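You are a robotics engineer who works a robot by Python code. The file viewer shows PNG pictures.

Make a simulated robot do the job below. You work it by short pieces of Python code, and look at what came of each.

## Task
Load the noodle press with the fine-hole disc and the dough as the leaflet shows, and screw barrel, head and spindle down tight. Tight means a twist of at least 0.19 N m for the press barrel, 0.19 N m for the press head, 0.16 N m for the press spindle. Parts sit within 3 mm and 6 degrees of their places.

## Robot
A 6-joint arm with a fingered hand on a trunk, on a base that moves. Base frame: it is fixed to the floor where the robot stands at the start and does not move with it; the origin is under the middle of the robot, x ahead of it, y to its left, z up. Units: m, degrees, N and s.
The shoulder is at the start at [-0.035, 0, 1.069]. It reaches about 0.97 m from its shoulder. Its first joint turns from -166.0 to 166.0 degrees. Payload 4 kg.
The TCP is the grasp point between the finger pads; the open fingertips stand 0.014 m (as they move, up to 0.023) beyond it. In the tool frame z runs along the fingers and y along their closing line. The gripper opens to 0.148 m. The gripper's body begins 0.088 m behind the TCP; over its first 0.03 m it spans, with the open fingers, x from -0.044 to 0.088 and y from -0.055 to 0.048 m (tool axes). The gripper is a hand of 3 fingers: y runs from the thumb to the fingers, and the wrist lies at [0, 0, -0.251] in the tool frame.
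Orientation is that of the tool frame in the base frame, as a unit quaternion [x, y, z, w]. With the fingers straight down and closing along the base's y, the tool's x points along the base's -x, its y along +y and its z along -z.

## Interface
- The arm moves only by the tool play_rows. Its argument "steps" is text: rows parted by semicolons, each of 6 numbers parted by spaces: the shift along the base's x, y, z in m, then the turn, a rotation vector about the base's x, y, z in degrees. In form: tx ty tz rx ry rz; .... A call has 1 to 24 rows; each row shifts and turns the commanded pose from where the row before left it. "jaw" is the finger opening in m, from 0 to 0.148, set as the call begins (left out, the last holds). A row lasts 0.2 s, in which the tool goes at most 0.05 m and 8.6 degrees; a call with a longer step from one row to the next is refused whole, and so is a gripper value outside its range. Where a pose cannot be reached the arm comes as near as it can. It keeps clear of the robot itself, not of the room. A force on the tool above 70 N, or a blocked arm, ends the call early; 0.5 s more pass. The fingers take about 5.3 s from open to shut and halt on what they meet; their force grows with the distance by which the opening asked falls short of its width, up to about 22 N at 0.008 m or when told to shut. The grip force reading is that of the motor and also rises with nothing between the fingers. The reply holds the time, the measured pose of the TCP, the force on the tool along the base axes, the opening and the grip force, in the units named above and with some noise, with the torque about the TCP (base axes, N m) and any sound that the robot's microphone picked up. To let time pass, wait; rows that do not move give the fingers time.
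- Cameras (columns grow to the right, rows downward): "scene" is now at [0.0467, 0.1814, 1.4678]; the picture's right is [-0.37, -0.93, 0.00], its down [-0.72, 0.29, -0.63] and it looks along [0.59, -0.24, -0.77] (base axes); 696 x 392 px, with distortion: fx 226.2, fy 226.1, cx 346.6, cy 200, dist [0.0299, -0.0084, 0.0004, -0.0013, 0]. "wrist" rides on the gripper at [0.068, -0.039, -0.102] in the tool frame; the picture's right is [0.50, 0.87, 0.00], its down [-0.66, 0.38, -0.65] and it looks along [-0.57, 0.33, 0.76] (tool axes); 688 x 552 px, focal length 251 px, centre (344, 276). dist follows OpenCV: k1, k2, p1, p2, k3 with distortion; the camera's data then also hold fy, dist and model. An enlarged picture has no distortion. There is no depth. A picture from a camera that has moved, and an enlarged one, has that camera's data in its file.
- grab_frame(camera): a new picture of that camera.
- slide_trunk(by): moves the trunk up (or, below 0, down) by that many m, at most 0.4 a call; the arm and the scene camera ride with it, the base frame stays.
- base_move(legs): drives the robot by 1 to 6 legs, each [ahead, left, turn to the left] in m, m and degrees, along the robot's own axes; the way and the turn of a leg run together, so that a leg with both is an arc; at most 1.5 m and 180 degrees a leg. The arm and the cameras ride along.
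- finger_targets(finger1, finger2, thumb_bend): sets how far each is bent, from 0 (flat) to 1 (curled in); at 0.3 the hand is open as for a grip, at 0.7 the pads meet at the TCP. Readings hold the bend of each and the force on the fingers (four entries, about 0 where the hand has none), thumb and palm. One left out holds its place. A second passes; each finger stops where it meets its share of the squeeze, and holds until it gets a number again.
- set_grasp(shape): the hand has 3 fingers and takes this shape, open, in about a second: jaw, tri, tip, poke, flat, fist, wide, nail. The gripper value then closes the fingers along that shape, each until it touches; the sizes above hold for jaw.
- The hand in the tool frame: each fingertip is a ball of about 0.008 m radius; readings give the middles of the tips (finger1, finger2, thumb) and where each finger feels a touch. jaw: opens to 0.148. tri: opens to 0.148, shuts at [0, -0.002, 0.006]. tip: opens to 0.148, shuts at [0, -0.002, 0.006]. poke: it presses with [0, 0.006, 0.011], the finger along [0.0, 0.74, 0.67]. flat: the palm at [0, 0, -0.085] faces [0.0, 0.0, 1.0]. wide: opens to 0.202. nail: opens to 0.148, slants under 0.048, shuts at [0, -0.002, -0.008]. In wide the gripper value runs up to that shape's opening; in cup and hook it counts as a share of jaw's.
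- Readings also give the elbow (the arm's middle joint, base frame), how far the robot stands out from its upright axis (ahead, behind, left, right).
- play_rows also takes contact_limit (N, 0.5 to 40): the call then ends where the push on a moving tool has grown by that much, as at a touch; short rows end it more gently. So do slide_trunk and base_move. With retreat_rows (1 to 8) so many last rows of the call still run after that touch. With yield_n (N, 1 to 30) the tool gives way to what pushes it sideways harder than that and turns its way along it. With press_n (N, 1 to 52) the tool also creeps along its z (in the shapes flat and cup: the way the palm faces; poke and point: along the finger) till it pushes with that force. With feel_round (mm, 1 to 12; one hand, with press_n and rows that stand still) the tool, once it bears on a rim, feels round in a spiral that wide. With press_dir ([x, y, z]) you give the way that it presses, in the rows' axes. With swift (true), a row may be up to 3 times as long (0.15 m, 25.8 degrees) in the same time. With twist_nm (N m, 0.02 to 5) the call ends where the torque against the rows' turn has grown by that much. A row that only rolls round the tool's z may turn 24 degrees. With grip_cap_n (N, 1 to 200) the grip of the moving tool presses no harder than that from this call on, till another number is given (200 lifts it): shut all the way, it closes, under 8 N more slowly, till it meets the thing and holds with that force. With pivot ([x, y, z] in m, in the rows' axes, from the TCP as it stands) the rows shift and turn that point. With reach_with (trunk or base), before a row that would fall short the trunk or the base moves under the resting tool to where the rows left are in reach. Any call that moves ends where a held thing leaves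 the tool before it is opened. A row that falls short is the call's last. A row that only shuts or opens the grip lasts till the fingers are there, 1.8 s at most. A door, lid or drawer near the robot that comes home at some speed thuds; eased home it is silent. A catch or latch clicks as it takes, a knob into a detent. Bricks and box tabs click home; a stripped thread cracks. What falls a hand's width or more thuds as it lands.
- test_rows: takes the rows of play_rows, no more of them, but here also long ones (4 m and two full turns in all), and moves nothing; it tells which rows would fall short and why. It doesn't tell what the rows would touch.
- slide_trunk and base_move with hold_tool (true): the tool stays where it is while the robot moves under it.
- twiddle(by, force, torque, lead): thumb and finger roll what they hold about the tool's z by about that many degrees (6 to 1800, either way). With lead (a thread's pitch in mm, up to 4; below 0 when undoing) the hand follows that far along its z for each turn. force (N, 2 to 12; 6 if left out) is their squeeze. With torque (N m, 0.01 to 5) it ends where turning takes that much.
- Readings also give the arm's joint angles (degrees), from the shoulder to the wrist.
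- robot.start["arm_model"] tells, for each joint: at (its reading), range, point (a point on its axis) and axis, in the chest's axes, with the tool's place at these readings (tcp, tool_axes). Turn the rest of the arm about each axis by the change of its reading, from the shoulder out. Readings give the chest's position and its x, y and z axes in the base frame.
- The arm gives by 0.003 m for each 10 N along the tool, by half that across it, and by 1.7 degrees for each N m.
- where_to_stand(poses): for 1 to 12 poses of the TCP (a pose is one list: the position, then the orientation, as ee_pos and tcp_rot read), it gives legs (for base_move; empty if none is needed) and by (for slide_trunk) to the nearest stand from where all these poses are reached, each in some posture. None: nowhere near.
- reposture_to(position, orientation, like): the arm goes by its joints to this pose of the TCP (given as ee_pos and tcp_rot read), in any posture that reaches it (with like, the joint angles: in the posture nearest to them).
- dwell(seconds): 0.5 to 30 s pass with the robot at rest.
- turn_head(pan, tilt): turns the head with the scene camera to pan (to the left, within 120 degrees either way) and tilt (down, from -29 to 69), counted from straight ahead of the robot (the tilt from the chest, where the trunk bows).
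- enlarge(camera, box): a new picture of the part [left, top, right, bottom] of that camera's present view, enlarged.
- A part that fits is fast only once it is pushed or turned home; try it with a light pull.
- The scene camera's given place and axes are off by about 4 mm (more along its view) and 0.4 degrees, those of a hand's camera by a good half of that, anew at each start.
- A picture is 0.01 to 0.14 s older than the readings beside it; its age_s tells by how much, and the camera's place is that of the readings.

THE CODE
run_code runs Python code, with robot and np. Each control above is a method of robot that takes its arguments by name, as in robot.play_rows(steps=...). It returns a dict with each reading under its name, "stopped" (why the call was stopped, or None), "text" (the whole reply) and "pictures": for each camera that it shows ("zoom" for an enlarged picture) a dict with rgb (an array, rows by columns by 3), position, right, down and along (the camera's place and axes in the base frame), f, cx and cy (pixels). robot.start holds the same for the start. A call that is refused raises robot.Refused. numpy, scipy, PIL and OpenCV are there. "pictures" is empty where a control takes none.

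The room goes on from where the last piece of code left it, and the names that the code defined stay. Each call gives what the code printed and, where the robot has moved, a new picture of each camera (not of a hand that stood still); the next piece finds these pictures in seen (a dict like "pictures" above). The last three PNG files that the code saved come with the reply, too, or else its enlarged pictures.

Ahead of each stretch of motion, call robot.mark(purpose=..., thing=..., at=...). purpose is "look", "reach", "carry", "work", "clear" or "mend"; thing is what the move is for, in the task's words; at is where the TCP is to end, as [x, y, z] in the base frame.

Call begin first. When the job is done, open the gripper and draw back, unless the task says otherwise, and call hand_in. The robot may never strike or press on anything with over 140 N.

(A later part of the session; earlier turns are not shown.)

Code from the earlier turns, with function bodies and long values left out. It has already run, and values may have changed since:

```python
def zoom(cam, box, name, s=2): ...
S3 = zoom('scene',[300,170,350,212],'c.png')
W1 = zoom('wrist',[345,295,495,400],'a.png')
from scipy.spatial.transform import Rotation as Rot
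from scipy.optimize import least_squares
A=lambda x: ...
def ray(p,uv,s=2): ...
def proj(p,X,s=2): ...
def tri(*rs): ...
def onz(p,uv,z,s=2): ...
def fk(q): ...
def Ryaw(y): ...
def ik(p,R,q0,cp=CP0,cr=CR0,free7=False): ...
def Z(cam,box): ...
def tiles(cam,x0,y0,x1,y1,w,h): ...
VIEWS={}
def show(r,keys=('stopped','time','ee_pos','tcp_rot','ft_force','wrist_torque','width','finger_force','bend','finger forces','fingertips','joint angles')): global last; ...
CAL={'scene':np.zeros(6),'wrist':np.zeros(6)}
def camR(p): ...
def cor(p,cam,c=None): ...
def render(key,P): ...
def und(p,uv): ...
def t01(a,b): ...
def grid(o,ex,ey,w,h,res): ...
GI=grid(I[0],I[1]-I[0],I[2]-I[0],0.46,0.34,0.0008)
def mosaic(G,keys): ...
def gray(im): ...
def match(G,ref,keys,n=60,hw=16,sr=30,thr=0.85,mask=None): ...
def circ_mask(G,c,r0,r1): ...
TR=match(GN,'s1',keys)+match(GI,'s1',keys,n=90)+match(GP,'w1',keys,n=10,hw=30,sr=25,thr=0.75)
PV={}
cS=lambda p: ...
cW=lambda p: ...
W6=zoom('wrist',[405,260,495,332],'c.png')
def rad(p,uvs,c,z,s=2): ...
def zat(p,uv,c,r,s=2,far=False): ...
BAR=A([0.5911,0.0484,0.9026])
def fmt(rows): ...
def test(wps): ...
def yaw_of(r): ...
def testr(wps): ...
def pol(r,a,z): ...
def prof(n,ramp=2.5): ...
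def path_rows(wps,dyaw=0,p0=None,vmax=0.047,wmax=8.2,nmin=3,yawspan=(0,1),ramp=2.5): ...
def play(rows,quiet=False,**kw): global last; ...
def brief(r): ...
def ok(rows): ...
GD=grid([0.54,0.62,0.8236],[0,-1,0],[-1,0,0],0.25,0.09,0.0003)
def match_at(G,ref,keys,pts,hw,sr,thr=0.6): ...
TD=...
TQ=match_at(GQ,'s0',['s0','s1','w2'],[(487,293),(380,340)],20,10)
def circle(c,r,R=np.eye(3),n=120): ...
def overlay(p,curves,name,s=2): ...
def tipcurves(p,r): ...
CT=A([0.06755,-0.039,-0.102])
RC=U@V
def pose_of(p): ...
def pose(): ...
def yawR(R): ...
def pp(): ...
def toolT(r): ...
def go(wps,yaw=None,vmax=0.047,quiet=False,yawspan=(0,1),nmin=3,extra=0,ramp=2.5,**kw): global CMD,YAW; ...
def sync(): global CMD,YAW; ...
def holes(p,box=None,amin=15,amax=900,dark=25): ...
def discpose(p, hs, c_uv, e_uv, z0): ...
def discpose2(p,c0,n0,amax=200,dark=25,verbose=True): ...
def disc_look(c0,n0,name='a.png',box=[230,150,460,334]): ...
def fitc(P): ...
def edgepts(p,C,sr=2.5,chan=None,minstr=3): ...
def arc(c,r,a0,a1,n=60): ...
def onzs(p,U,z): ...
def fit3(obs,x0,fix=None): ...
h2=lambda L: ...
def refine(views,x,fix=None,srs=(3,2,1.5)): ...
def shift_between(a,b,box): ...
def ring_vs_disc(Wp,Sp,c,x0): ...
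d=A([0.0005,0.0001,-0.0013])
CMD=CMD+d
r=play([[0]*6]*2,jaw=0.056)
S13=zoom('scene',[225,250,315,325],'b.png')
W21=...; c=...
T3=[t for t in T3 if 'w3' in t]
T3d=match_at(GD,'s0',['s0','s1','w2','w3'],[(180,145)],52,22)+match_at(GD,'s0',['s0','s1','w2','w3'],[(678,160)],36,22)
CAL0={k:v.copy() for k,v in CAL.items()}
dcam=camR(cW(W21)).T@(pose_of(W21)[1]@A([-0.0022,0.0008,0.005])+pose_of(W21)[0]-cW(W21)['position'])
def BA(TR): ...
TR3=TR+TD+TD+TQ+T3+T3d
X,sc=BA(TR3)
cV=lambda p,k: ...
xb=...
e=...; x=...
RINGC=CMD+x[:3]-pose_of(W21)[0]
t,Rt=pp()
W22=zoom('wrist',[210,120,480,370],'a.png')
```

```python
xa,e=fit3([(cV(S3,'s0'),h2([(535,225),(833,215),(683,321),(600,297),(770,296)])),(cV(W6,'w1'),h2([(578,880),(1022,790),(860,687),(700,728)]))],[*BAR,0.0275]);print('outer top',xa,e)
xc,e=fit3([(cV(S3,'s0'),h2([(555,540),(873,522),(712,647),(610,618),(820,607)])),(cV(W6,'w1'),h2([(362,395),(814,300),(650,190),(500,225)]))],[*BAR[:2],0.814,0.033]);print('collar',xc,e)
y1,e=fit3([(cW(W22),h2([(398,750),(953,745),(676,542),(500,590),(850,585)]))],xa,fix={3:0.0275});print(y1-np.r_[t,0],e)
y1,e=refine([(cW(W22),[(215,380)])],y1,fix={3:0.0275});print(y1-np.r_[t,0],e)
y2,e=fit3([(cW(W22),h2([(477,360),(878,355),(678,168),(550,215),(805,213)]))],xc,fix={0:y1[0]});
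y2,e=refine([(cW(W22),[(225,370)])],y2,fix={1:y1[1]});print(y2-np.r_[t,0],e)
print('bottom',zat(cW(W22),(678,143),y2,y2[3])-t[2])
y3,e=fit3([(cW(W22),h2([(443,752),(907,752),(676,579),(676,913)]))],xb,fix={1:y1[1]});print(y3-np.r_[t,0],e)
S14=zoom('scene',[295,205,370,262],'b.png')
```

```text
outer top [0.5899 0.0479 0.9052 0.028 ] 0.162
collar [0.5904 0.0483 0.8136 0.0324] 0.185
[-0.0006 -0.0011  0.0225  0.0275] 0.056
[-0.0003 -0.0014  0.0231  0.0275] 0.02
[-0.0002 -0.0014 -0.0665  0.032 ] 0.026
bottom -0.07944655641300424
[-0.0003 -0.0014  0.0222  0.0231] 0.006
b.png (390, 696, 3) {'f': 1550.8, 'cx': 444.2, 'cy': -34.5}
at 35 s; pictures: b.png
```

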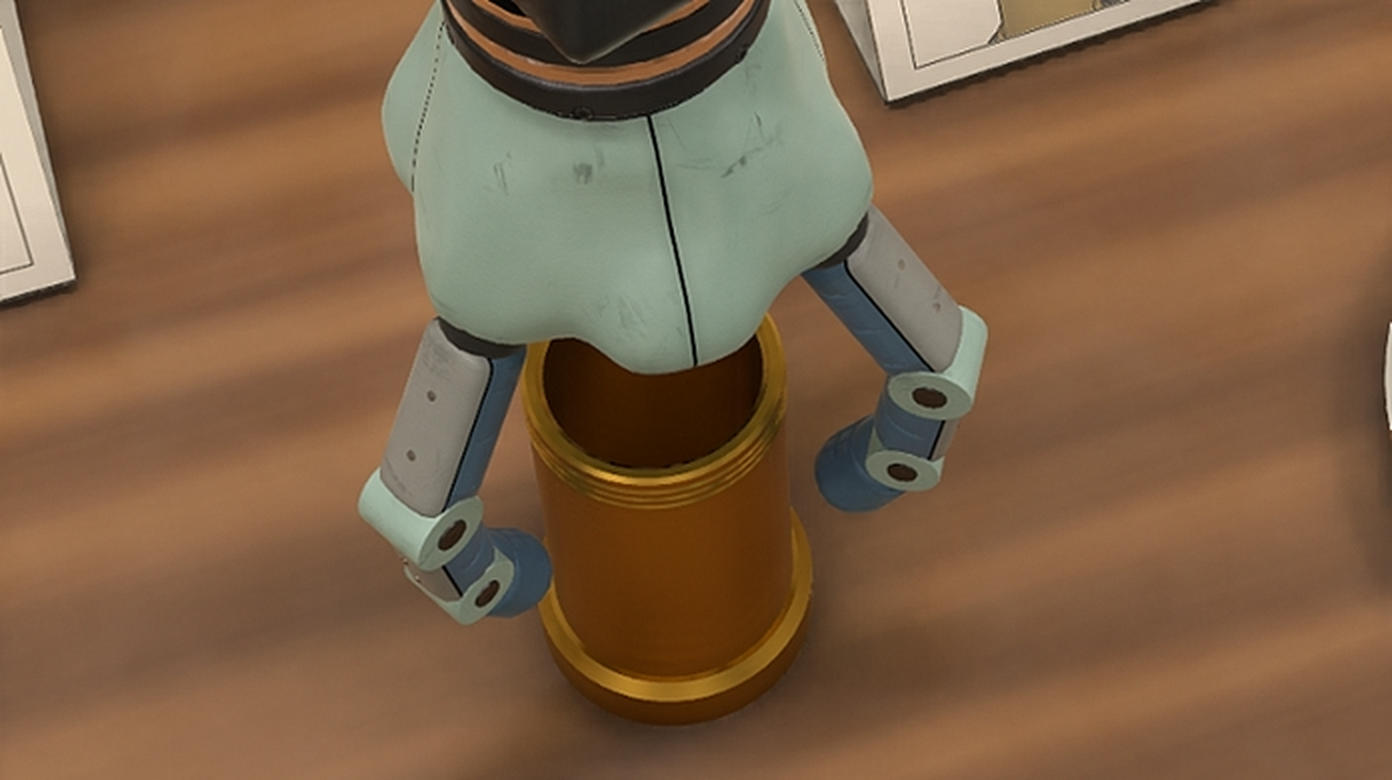

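```python
d=A([-0.0005,-0.0011,-0.006])
r=play([[*(d/2),0,0,0]]*2+[[0]*6]*5,jaw=0.044,grip_cap_n=7);CMD=CMD+d
def barrel_look(top_rel=0.029,name='a.png',box=[210,120,480,370],off=(0,0)):
    Wp=zoom('wrist',box,name);t,Rt=pose_of(Wp);p=cW(Wp);az=yawR(Rt)+210
    y1,e1=refine([(p,[(az-82,az+82)])],np.r_[t+A([*off,top_rel]),0.0275],fix={3:0.0275},srs=(4,3,1.5))
    y2,e2=refine([(p,[(az-72,az+72)])],np.r_[y1[:3]-A([0,0,0.0896]),0.032],fix={2:y1[2]-0.0896,3:0.032},srs=(4,3,1.5))
    ax=(y1-y2)[:3]/0.0896
    print('top rel',y1[:3]-t,'tool',Rt.T@(y1[:3]-t),e1,'collar rel',y2[:3]-t,'tool',Rt.T@(y2[:3]-t),e2,'lean deg',np.degrees(ax[:2]).round(2))
    overlay(p,[circle(y1[:3],y1[3]),circle(y2[:3],y2[3])],name)
    return Wp,y1,y2
W23,y1,y2=barrel_look()
```

```text
time: 36.6
ee_pos: [0.5894, 0.0487, 0.8761]
tcp_rot: [-0.686, 0.728, -0.002, 0.0]
ft_force: [-0.9, 0.0, 1.7]
mean force: [-0.21, 0.48, 1.38]
wrist_torque: [0.0, -0.01, 0.0]
width: 0.0524
finger_force: 7.3
bend: [0.56, 0.56, 0.56]
finger forces: [6.0, 6.0, 0.0, 0.0, 5.7, 0.0]
fingertips: [[0.0291, 0.0167, 0.006], [-0.029, 0.017, 0.0059], [-0.0003, -0.0323, 0.0049]]
touch: [[0.0241, 0.0134, 0.0062], [-0.0241, 0.0141, 0.006], [-0.0005, -0.0282, 0.0041]]
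joint angles: [-13.6, 17.3, 0.0, 117.5, -4.2, 35.7, -159.8]
joints allow a turn about the tool's z of: [330.0, -10.0] 
yaw 86.6
a.png (552, 688, 3) {'f': 554.6, 'cx': 341.8, 'cy': 344.4}
top rel [-0.      0.0013  0.0264] tool [-0.0012 -0.     -0.0264] 0.051 collar rel [-0.0001 -0.0001 -0.0632] tool [-0.0001  0.0003  0.0632] 0.08 lean deg [0.04 0.89]
at 37 s; pictures: scene, wrist, a.png
```

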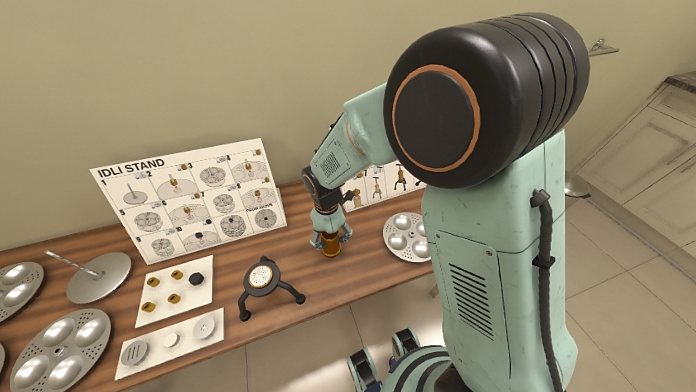

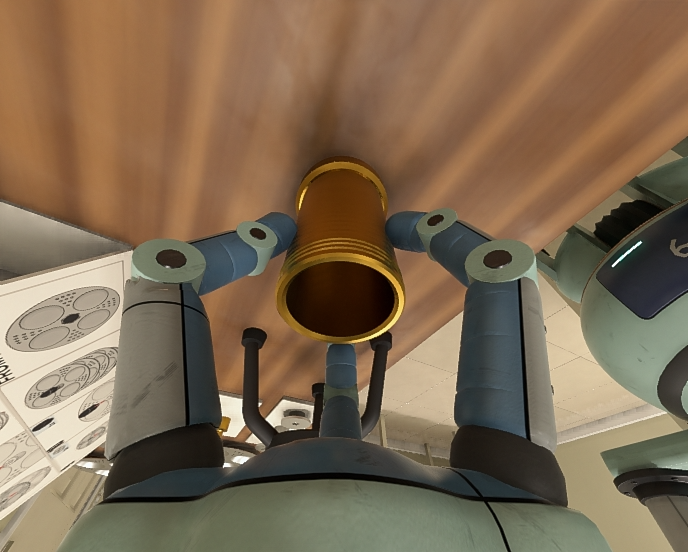

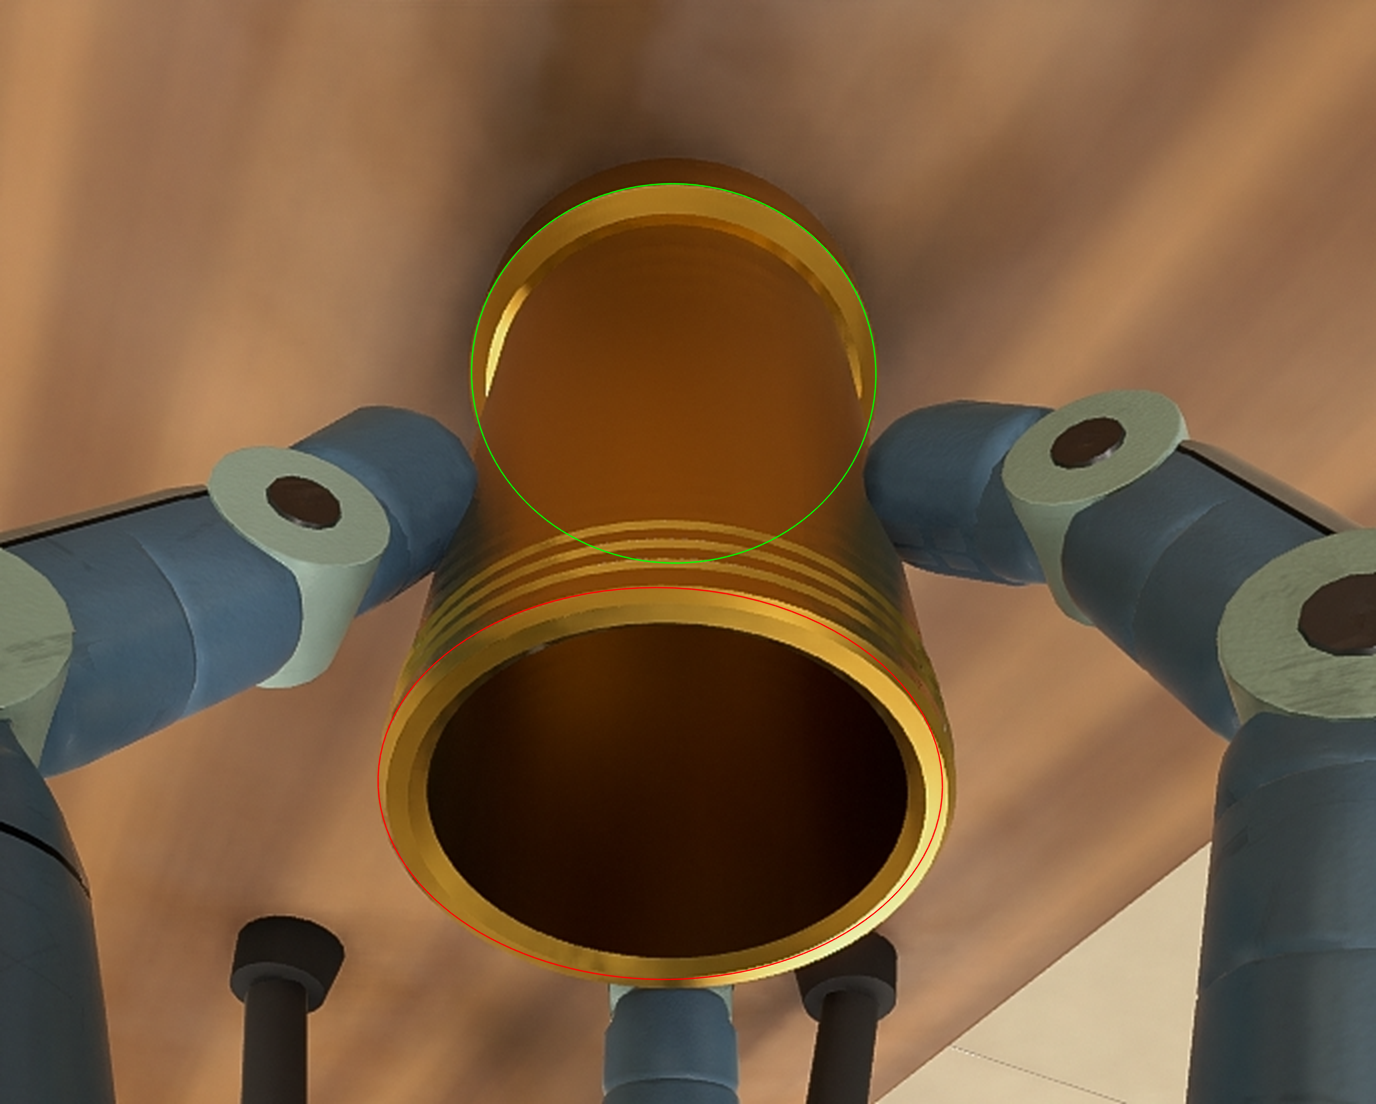

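```python
def barrel_look(top_rel=0.027,name='a.png',box=[210,120,480,370],off=(0,0),Wp=None):
    Wp=Wp or Z('wrist',box);t,Rt=pose_of(Wp);p=cW(Wp);az=yawR(Rt)+210
    y1,e1=refine([(p,[(0,180),(180,360)])],np.r_[t+A([*off,top_rel]),0.0231],fix={3:0.0231},srs=(7,5,3,1.5))
    y2,e2=refine([(p,[(az-72,az+72)])],np.r_[y1[:3]-A([0,0,0.0887]),0.032],fix={2:y1[2]-0.0887,3:0.032},srs=(4,3,1.5))
    ax=(y1-y2)[:3]/0.0887
    print('top rel',y1[:3]-t,'tool',Rt.T@(y1[:3]-t),e1,'collar rel',y2[:3]-t,'tool',Rt.T@(y2[:3]-t),e2,'lean deg',np.degrees(ax[:2]).round(2))
    overlay(p,[circle(y1[:3],y1[3]),circle(y2[:3],y2[3])],name)
    return Wp,y1,y2
barrel_look(Wp=W23)
robot.mark(purpose='carry',thing='press barrel',at=[0.5247,0.2474,0.995])
go([CMD+A([0,0,0.012])],vmax=0.008,extra=2)
W24,y1,y2=barrel_look()
```

```text
top rel [ 0.0002 -0.0007  0.0279] tool [ 0.0008 -0.0003 -0.0279] 0.061 collar rel [ 0.0002 -0.0007 -0.0608] tool [0.0005 0.     0.0608] 0.027 lean deg [ 0.   -0.01]
time: 37.7
ee_pos: [0.59, 0.0481, 0.8886]
tcp_rot: [-0.686, 0.728, -0.002, 0.0]
ft_force: [0.3, 0.7, -3.7]
mean force: [-0.19, 0.26, -3.45]
wrist_torque: [0.0, 0.01, 0.01]
width: 0.0527
finger_force: 7.2
bend: [0.56, 0.56, 0.56]
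finger forces: [5.6, 5.7, 0.0, 0.0, 5.3, 0.0]
fingertips: [[0.0291, 0.0167, 0.006], [-0.029, 0.017, 0.0059], [-0.0003, -0.0323, 0.0049]]
touch: [[0.0239, 0.0144, 0.0052], [-0.0248, 0.0138, 0.0054], [0.0008, -0.0277, 0.0052]]
joint angles: [-13.6, 15.8, 0.0, 117.2, -4.1, 37.4, -159.9]
joints allow a turn about the tool's z of: [330.0, -10.0] 
yaw 86.6
top rel [-0.0001  0.0001  0.0267] tool [ 0.      0.     -0.0267] 0.057 collar rel [ 0.0003 -0.001  -0.062 ] tool [ 0.0007 -0.0001  0.062 ] 0.027 lean deg [-0.25  0.65]
at 38 s; pictures: scene, wrist, a.png
```

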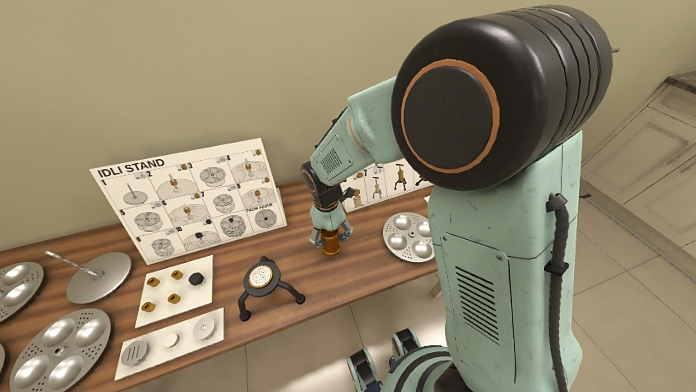

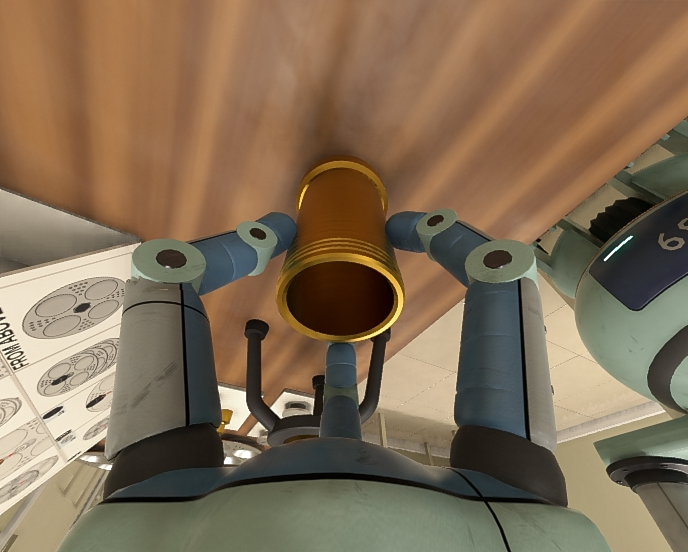

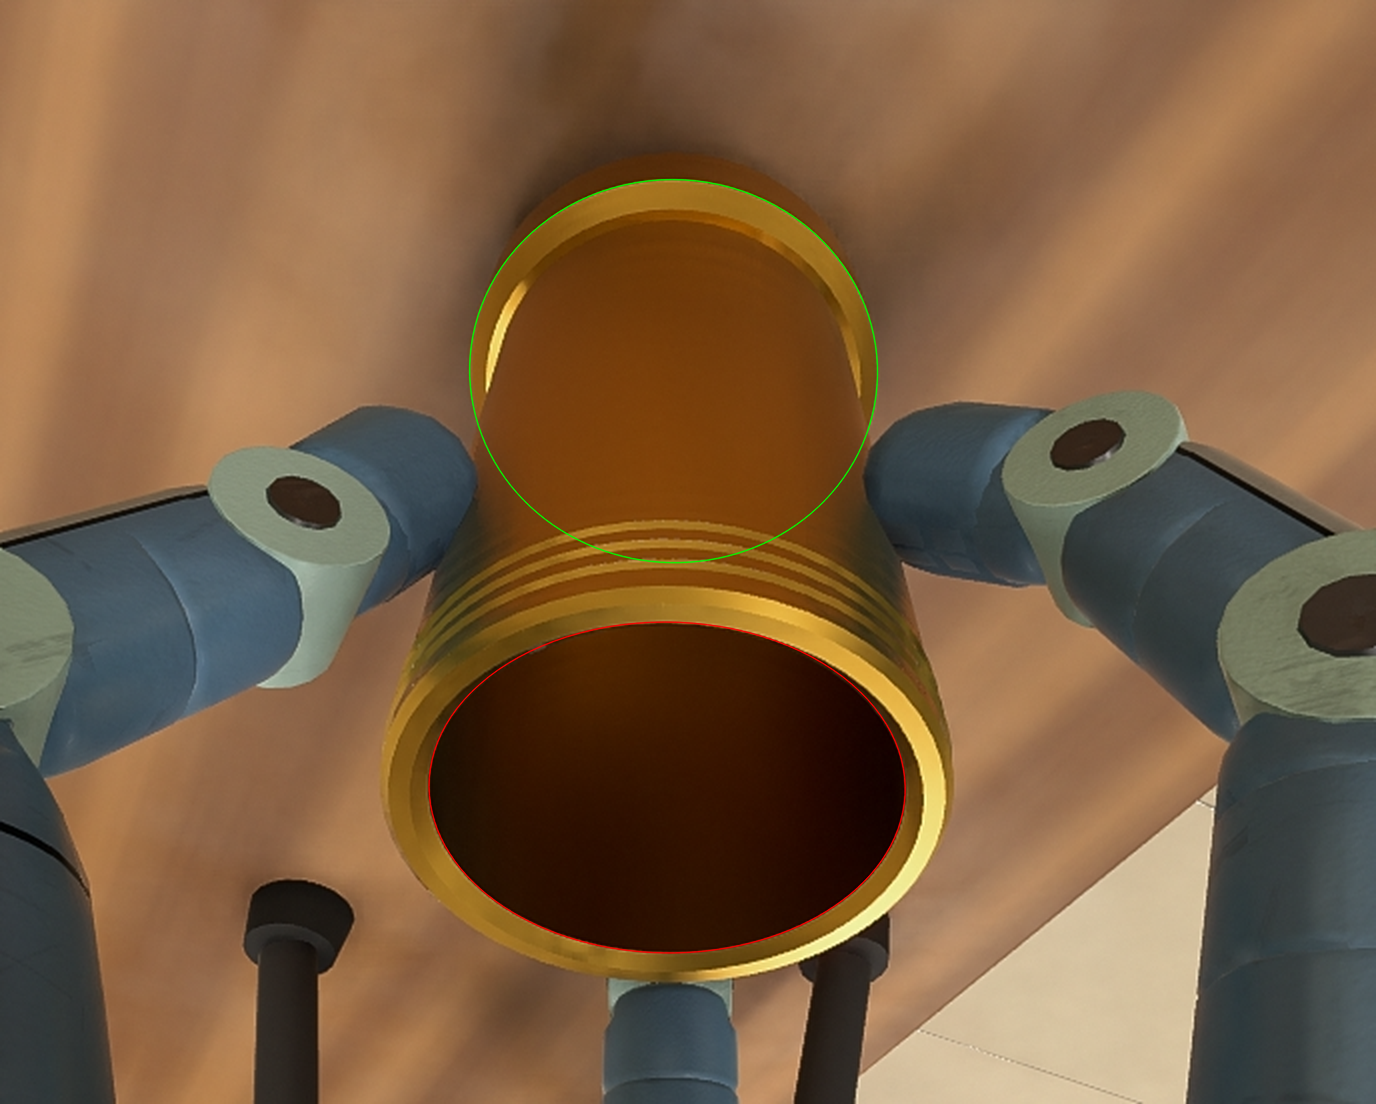

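```python
go([[0.588,0.055,0.93],[0.556,0.15,1.015],[0.528,0.235,1.02],[0.5243,0.2478,1.005]],yaw=120,vmax=0.033,extra=0)
t,Rt=pp()
W25,y1,y2=barrel_look()
W26=zoom('wrist',[280,130,410,234],'b.png')
S15=zoom('scene',[225,250,315,325],'c.png')
```

```text
time: 40.6
ee_pos: [0.5212, 0.2477, 1.0037]
tcp_rot: [0.865, -0.501, 0.001, 0.0]
ft_force: [-0.4, 1.0, -3.2]
wrist_torque: [0.02, 0.01, -0.01]
width: 0.0529
finger_force: 6.5
bend: [0.56, 0.56, 0.56]
finger forces: [6.0, 6.0, 0.0, 0.1, 5.6, 0.1]
fingertips: [[0.0291, 0.0167, 0.006], [-0.0289, 0.0169, 0.0054], [-0.0003, -0.0323, 0.0049]]
touch: [[0.0239, 0.0147, 0.0065], [-0.0236, 0.0142, 0.0049], [0.0001, -0.0287, 0.0048]]
joint angles: [-42.8, 11.0, 0.0, 104.8, -7.9, 57.1, -163.1]
joints allow a turn about the tool's z of: [330.0, -10.0] 
yaw 119.8
TCP [0.5234 0.2465 1.0042] yaw 119.8 axis deg [ 0.14 -0.03]
top rel [ 0.0015 -0.0011  0.0281] tool [ 0.0018 -0.0008 -0.0281] 0.089 collar rel [ 0.0003 -0.0005 -0.0606] tool [0.0005 0.0001 0.0606] 0.052 lean deg [ 0.76 -0.43]
b.png (552, 688, 3) {'f': 1329.4, 'cx': 338.7, 'cy': 773.5}
c.png (390, 696, 3) {'f': 1185.0, 'cx': 744.5, 'cy': -259.3}
at 41 s; pictures: scene, wrist, a.png, b.png, c.png
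```

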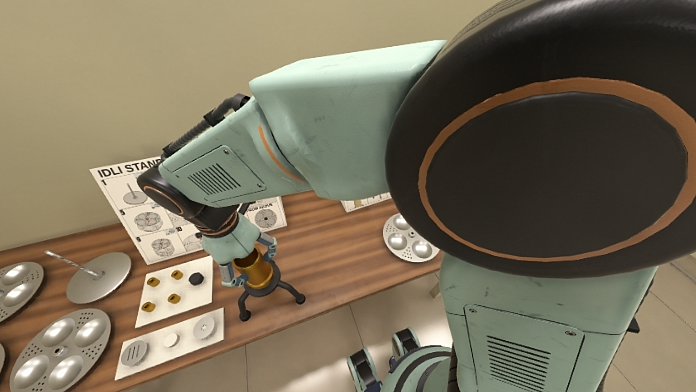

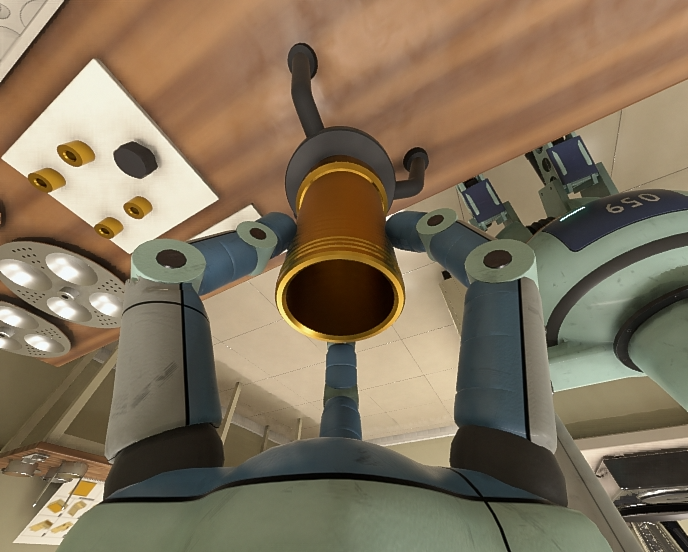

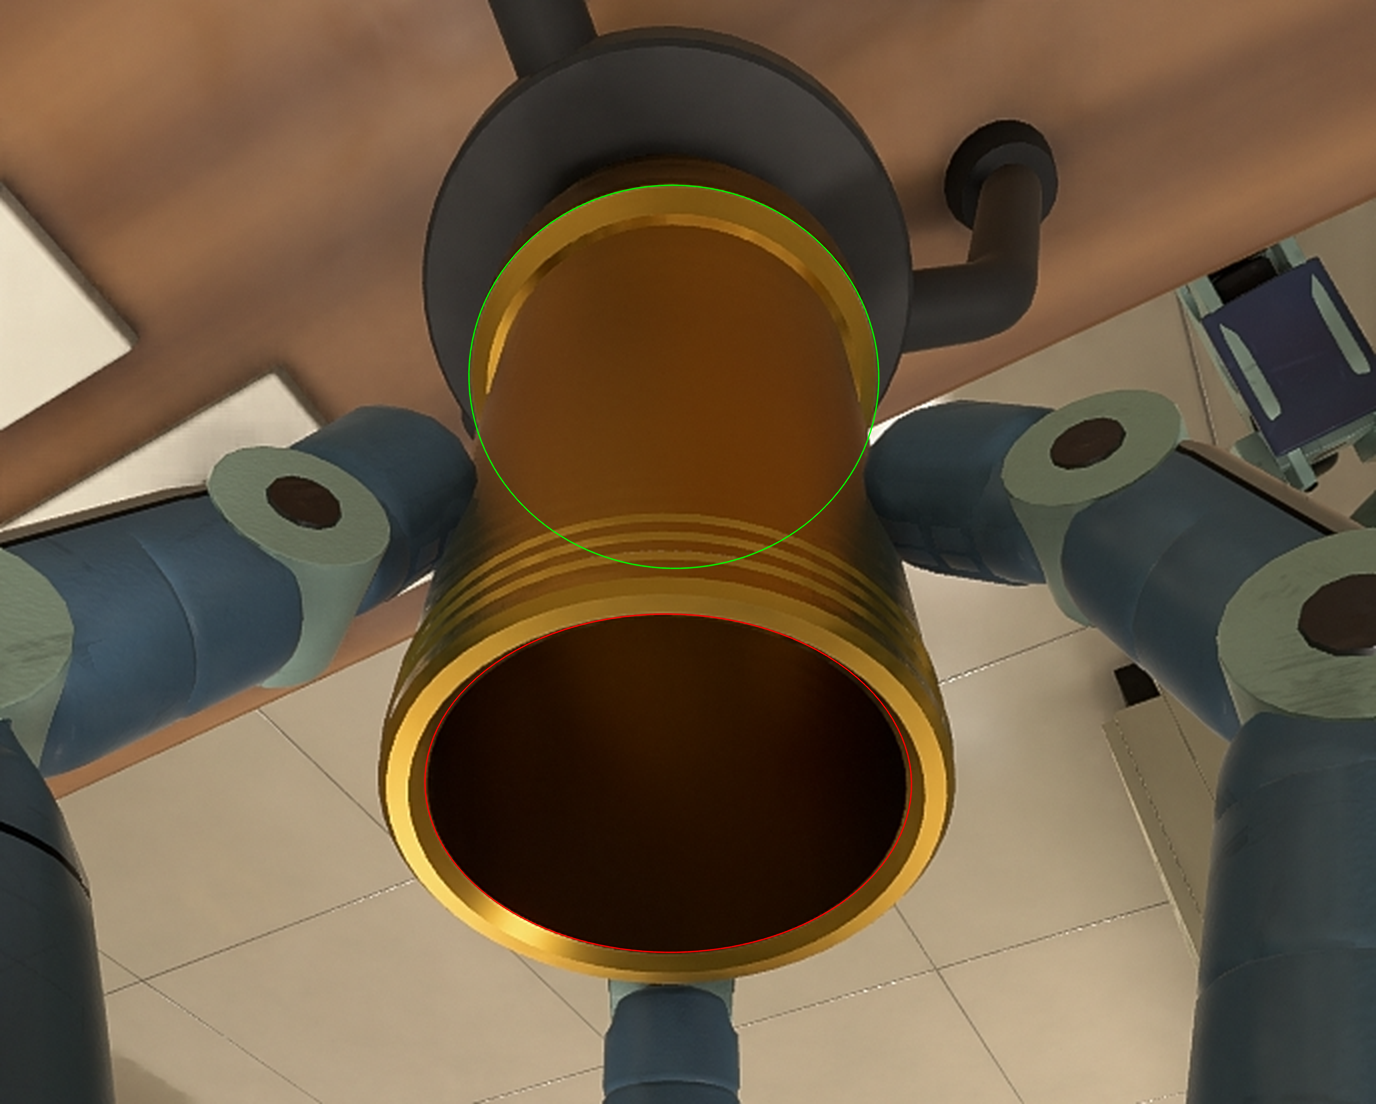

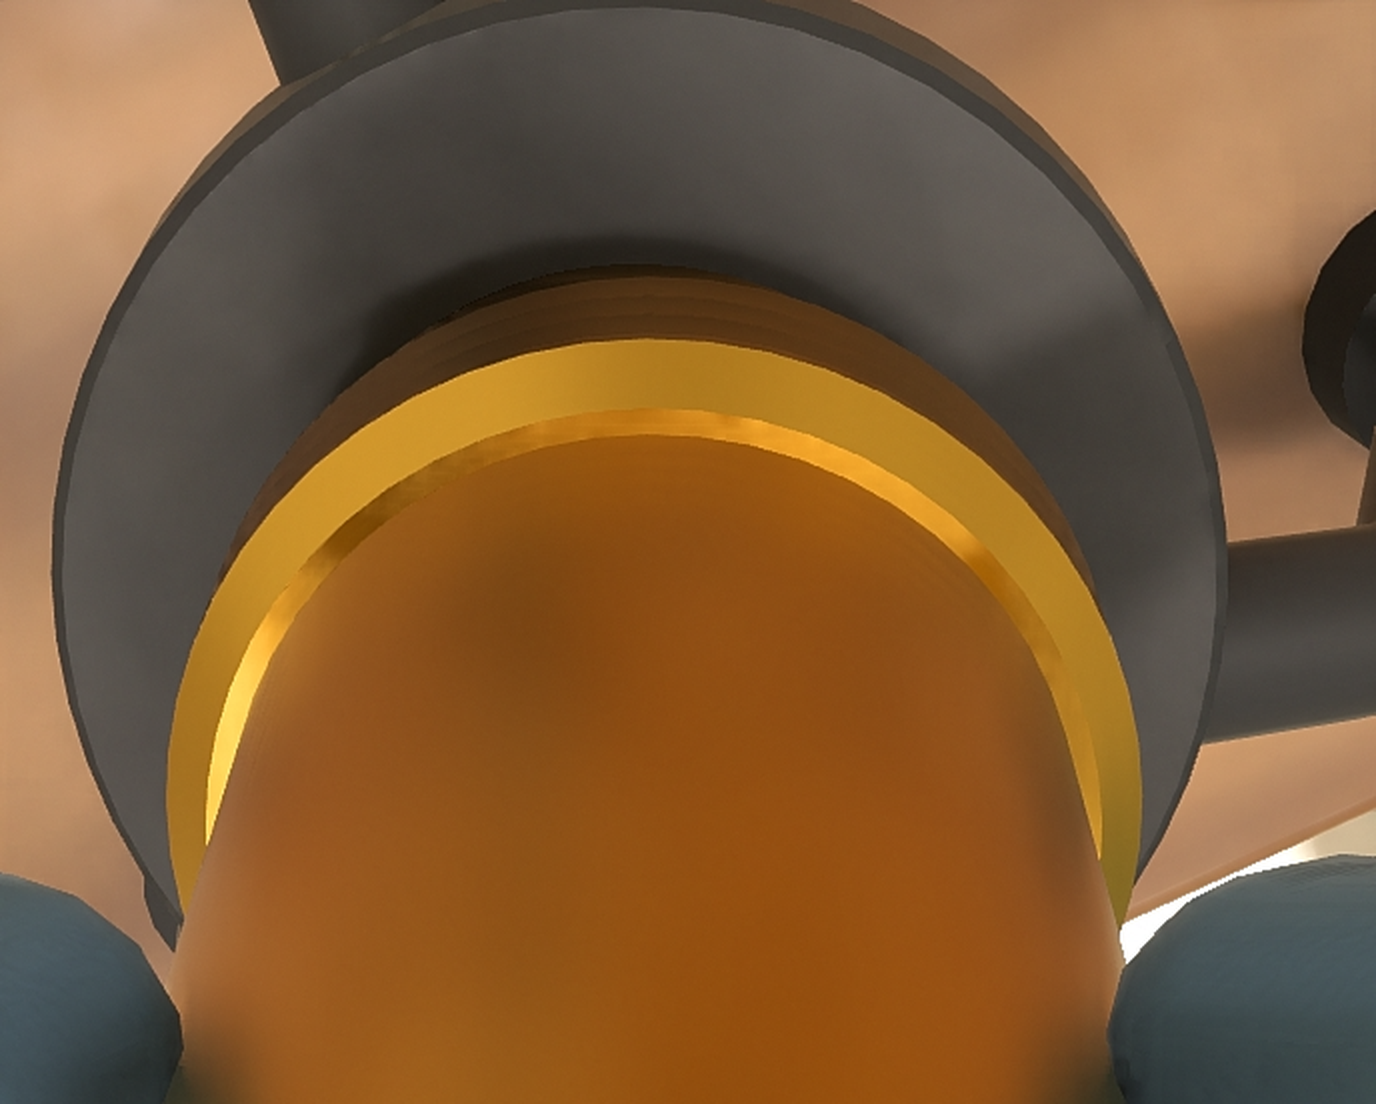

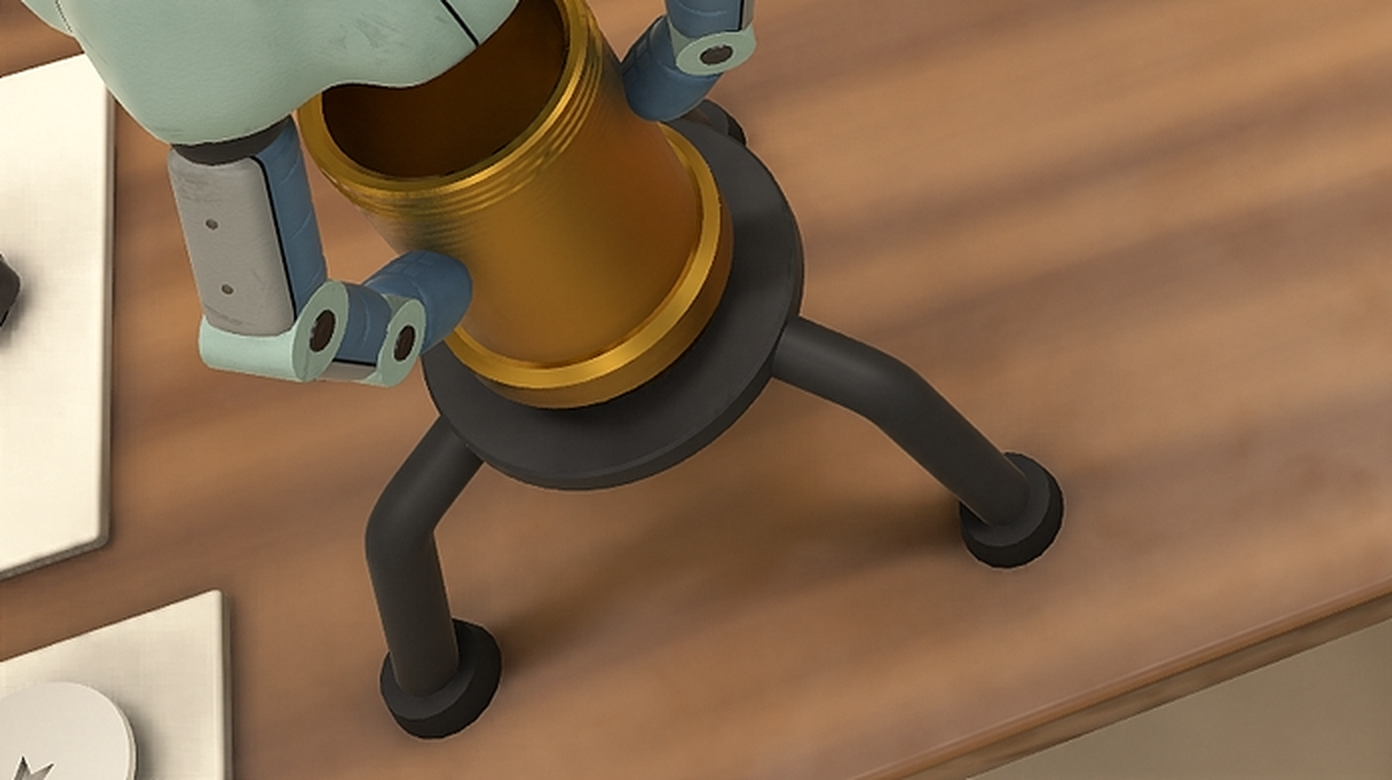

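```python
t,Rt=pose_of(W26);p=cW(W26)
pl,e=fit3([(p,h2([(62,560),(1217,570),(640,8),(300,100),(1000,118),(120,835),(1160,835)]))],[*t[:2],0.911,0.0427],fix={3:0.0427})
pl,e=refine([(p,[(230,300),(350,430)])],pl,fix={3:0.0427},srs=(2,1.5));print('plate rel',pl[:3]-t,e)
co,e=refine([(p,[(245,415)])],y2,fix={3:0.032},srs=(5,3,1.5));print('collar rel',co[:3]-t,e)
print('plate-collar',(pl-co)[:3])
q=cS(S15)
pls,e=fit3([(q,h2([(421,340),(560,474),(700,415),(789,250),(760,345),(470,445)]))],pl,fix={2:pl[2],3:0.0427});print(pls,e)
cos_,e=fit3([(q,h2([(540,388),(465,362),(640,351),(722,220),(700,152),(705,280)]))],co,fix={2:co[2],3:0.032});print(cos_,e,'scene: plate-collar',(pls-cos_)[:3])
```

```text
plate rel [ 0.0018  0.0004 -0.0912] 0.045
collar rel [-0.0001 -0.0003 -0.062 ] 0.012
plate-collar [ 0.0019  0.0007 -0.0292]
[0.5235 0.2489 0.913  0.0427] 0.598
[0.5212 0.247  0.9423 0.032 ] 0.33 scene: plate-collar [ 0.0023  0.0019 -0.0292]
at 41 s; pictures: none, as the robot has not moved
```

```python
rows=[[0.0014,0.0006,-0.0012,0,0,0],[0.0006,0.0002,-0.0018,0,0,0]]+[[0,0,-0.0012,0,0,0]]*10
r=play(rows,contact_limit=4)
xy=CMD[:2]+A([0.002,0.0008]);sync();CMD[:2]=xy
def seat_look(name='b.png',dz=-0.02,box=[275,120,415,240]):
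    Wp=Z('wrist',box);t,Rt=pose_of(Wp);p=cW(Wp);az=yawR(Rt)+210
    co,e2=refine([(p,[(az-85,az+85)])],np.r_[t+Rt@COLT,0.032],fix={3:0.032},srs=(9,5,3,1.5))
    best=None
    for z0 in (-0.024,-0.021,-0.018,-0.015,-0.012):
        try: pl,e=refine([(p,[(az-100,az-40),(az+40,az+100)])],np.r_[co[:3]+A([0,0,z0]),0.0437],fix={3:0.0437},srs=(8,5,3,1.5))
        except Exception: continue
        if best is None or e<best[1]: best=(pl,e)
    pl,e=best
    print('collar tool',Rt.T@(co[:3]-t),e2,'plate rel',pl[:3]-t,e,'plate-collar',(pl-co)[:3])
    overlay(p,[circle(co[:3],co[3]),circle(pl[:3],pl[3])],name)
    return co,pl
COLT=A([0.0003,0,0.062])
co,pl=seat_look()
W27,y1,y2=barrel_look()
S16=zoom('scene',[225,250,315,325],'c.png')
```

```text
time: 43.2
ee_pos: [0.5243, 0.248, 0.9937]
tcp_rot: [0.865, -0.502, 0.0, -0.001]
ft_force: [-0.9, -0.6, -1.6]
wrist_torque: [-0.02, 0.03, 0.02]
width: 0.0526
finger_force: 7.3
bend: [0.56, 0.56, 0.56]
finger forces: [6.0, 5.8, 0.0, 0.0, 4.8, 0.0]
fingertips: [[0.0288, 0.0183, 0.006], [-0.0289, 0.0176, 0.0055], [-0.0004, -0.0317, 0.0052]]
touch: [[0.0232, 0.0147, 0.0057], [-0.0239, 0.0135, 0.0063], [0.0001, -0.0274, 0.0047]]
joint angles: [-42.6, 12.1, 0.0, 105.1, -7.9, 55.7, -163.2]
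joints allow a turn about the tool's z of: [330.0, -10.0]
stopped in row 11: the force on the tool changed by as much as was asked; the commanded pose now lies on the row's line, as far along as the tool got 
yaw 119.7
collar tool [0.0004 0.0011 0.0618] 0.014 plate rel [-0.0012 -0.0007 -0.084 ] 0.039 plate-collar [-0.0005  0.0002 -0.0222]
top rel [-0.0003 -0.0008  0.0273] tool [ 0.0006  0.0007 -0.0273] 0.057 collar rel [-0.0004 -0.0009 -0.0614] tool [0.0005 0.0009 0.0614] 0.025 lean deg [0.05 0.08]
c.png (390, 696, 3) {'f': 1185.0, 'cx': 744.5, 'cy': -259.3}
at 43 s; pictures: scene, wrist, b.png, a.png, c.png
```

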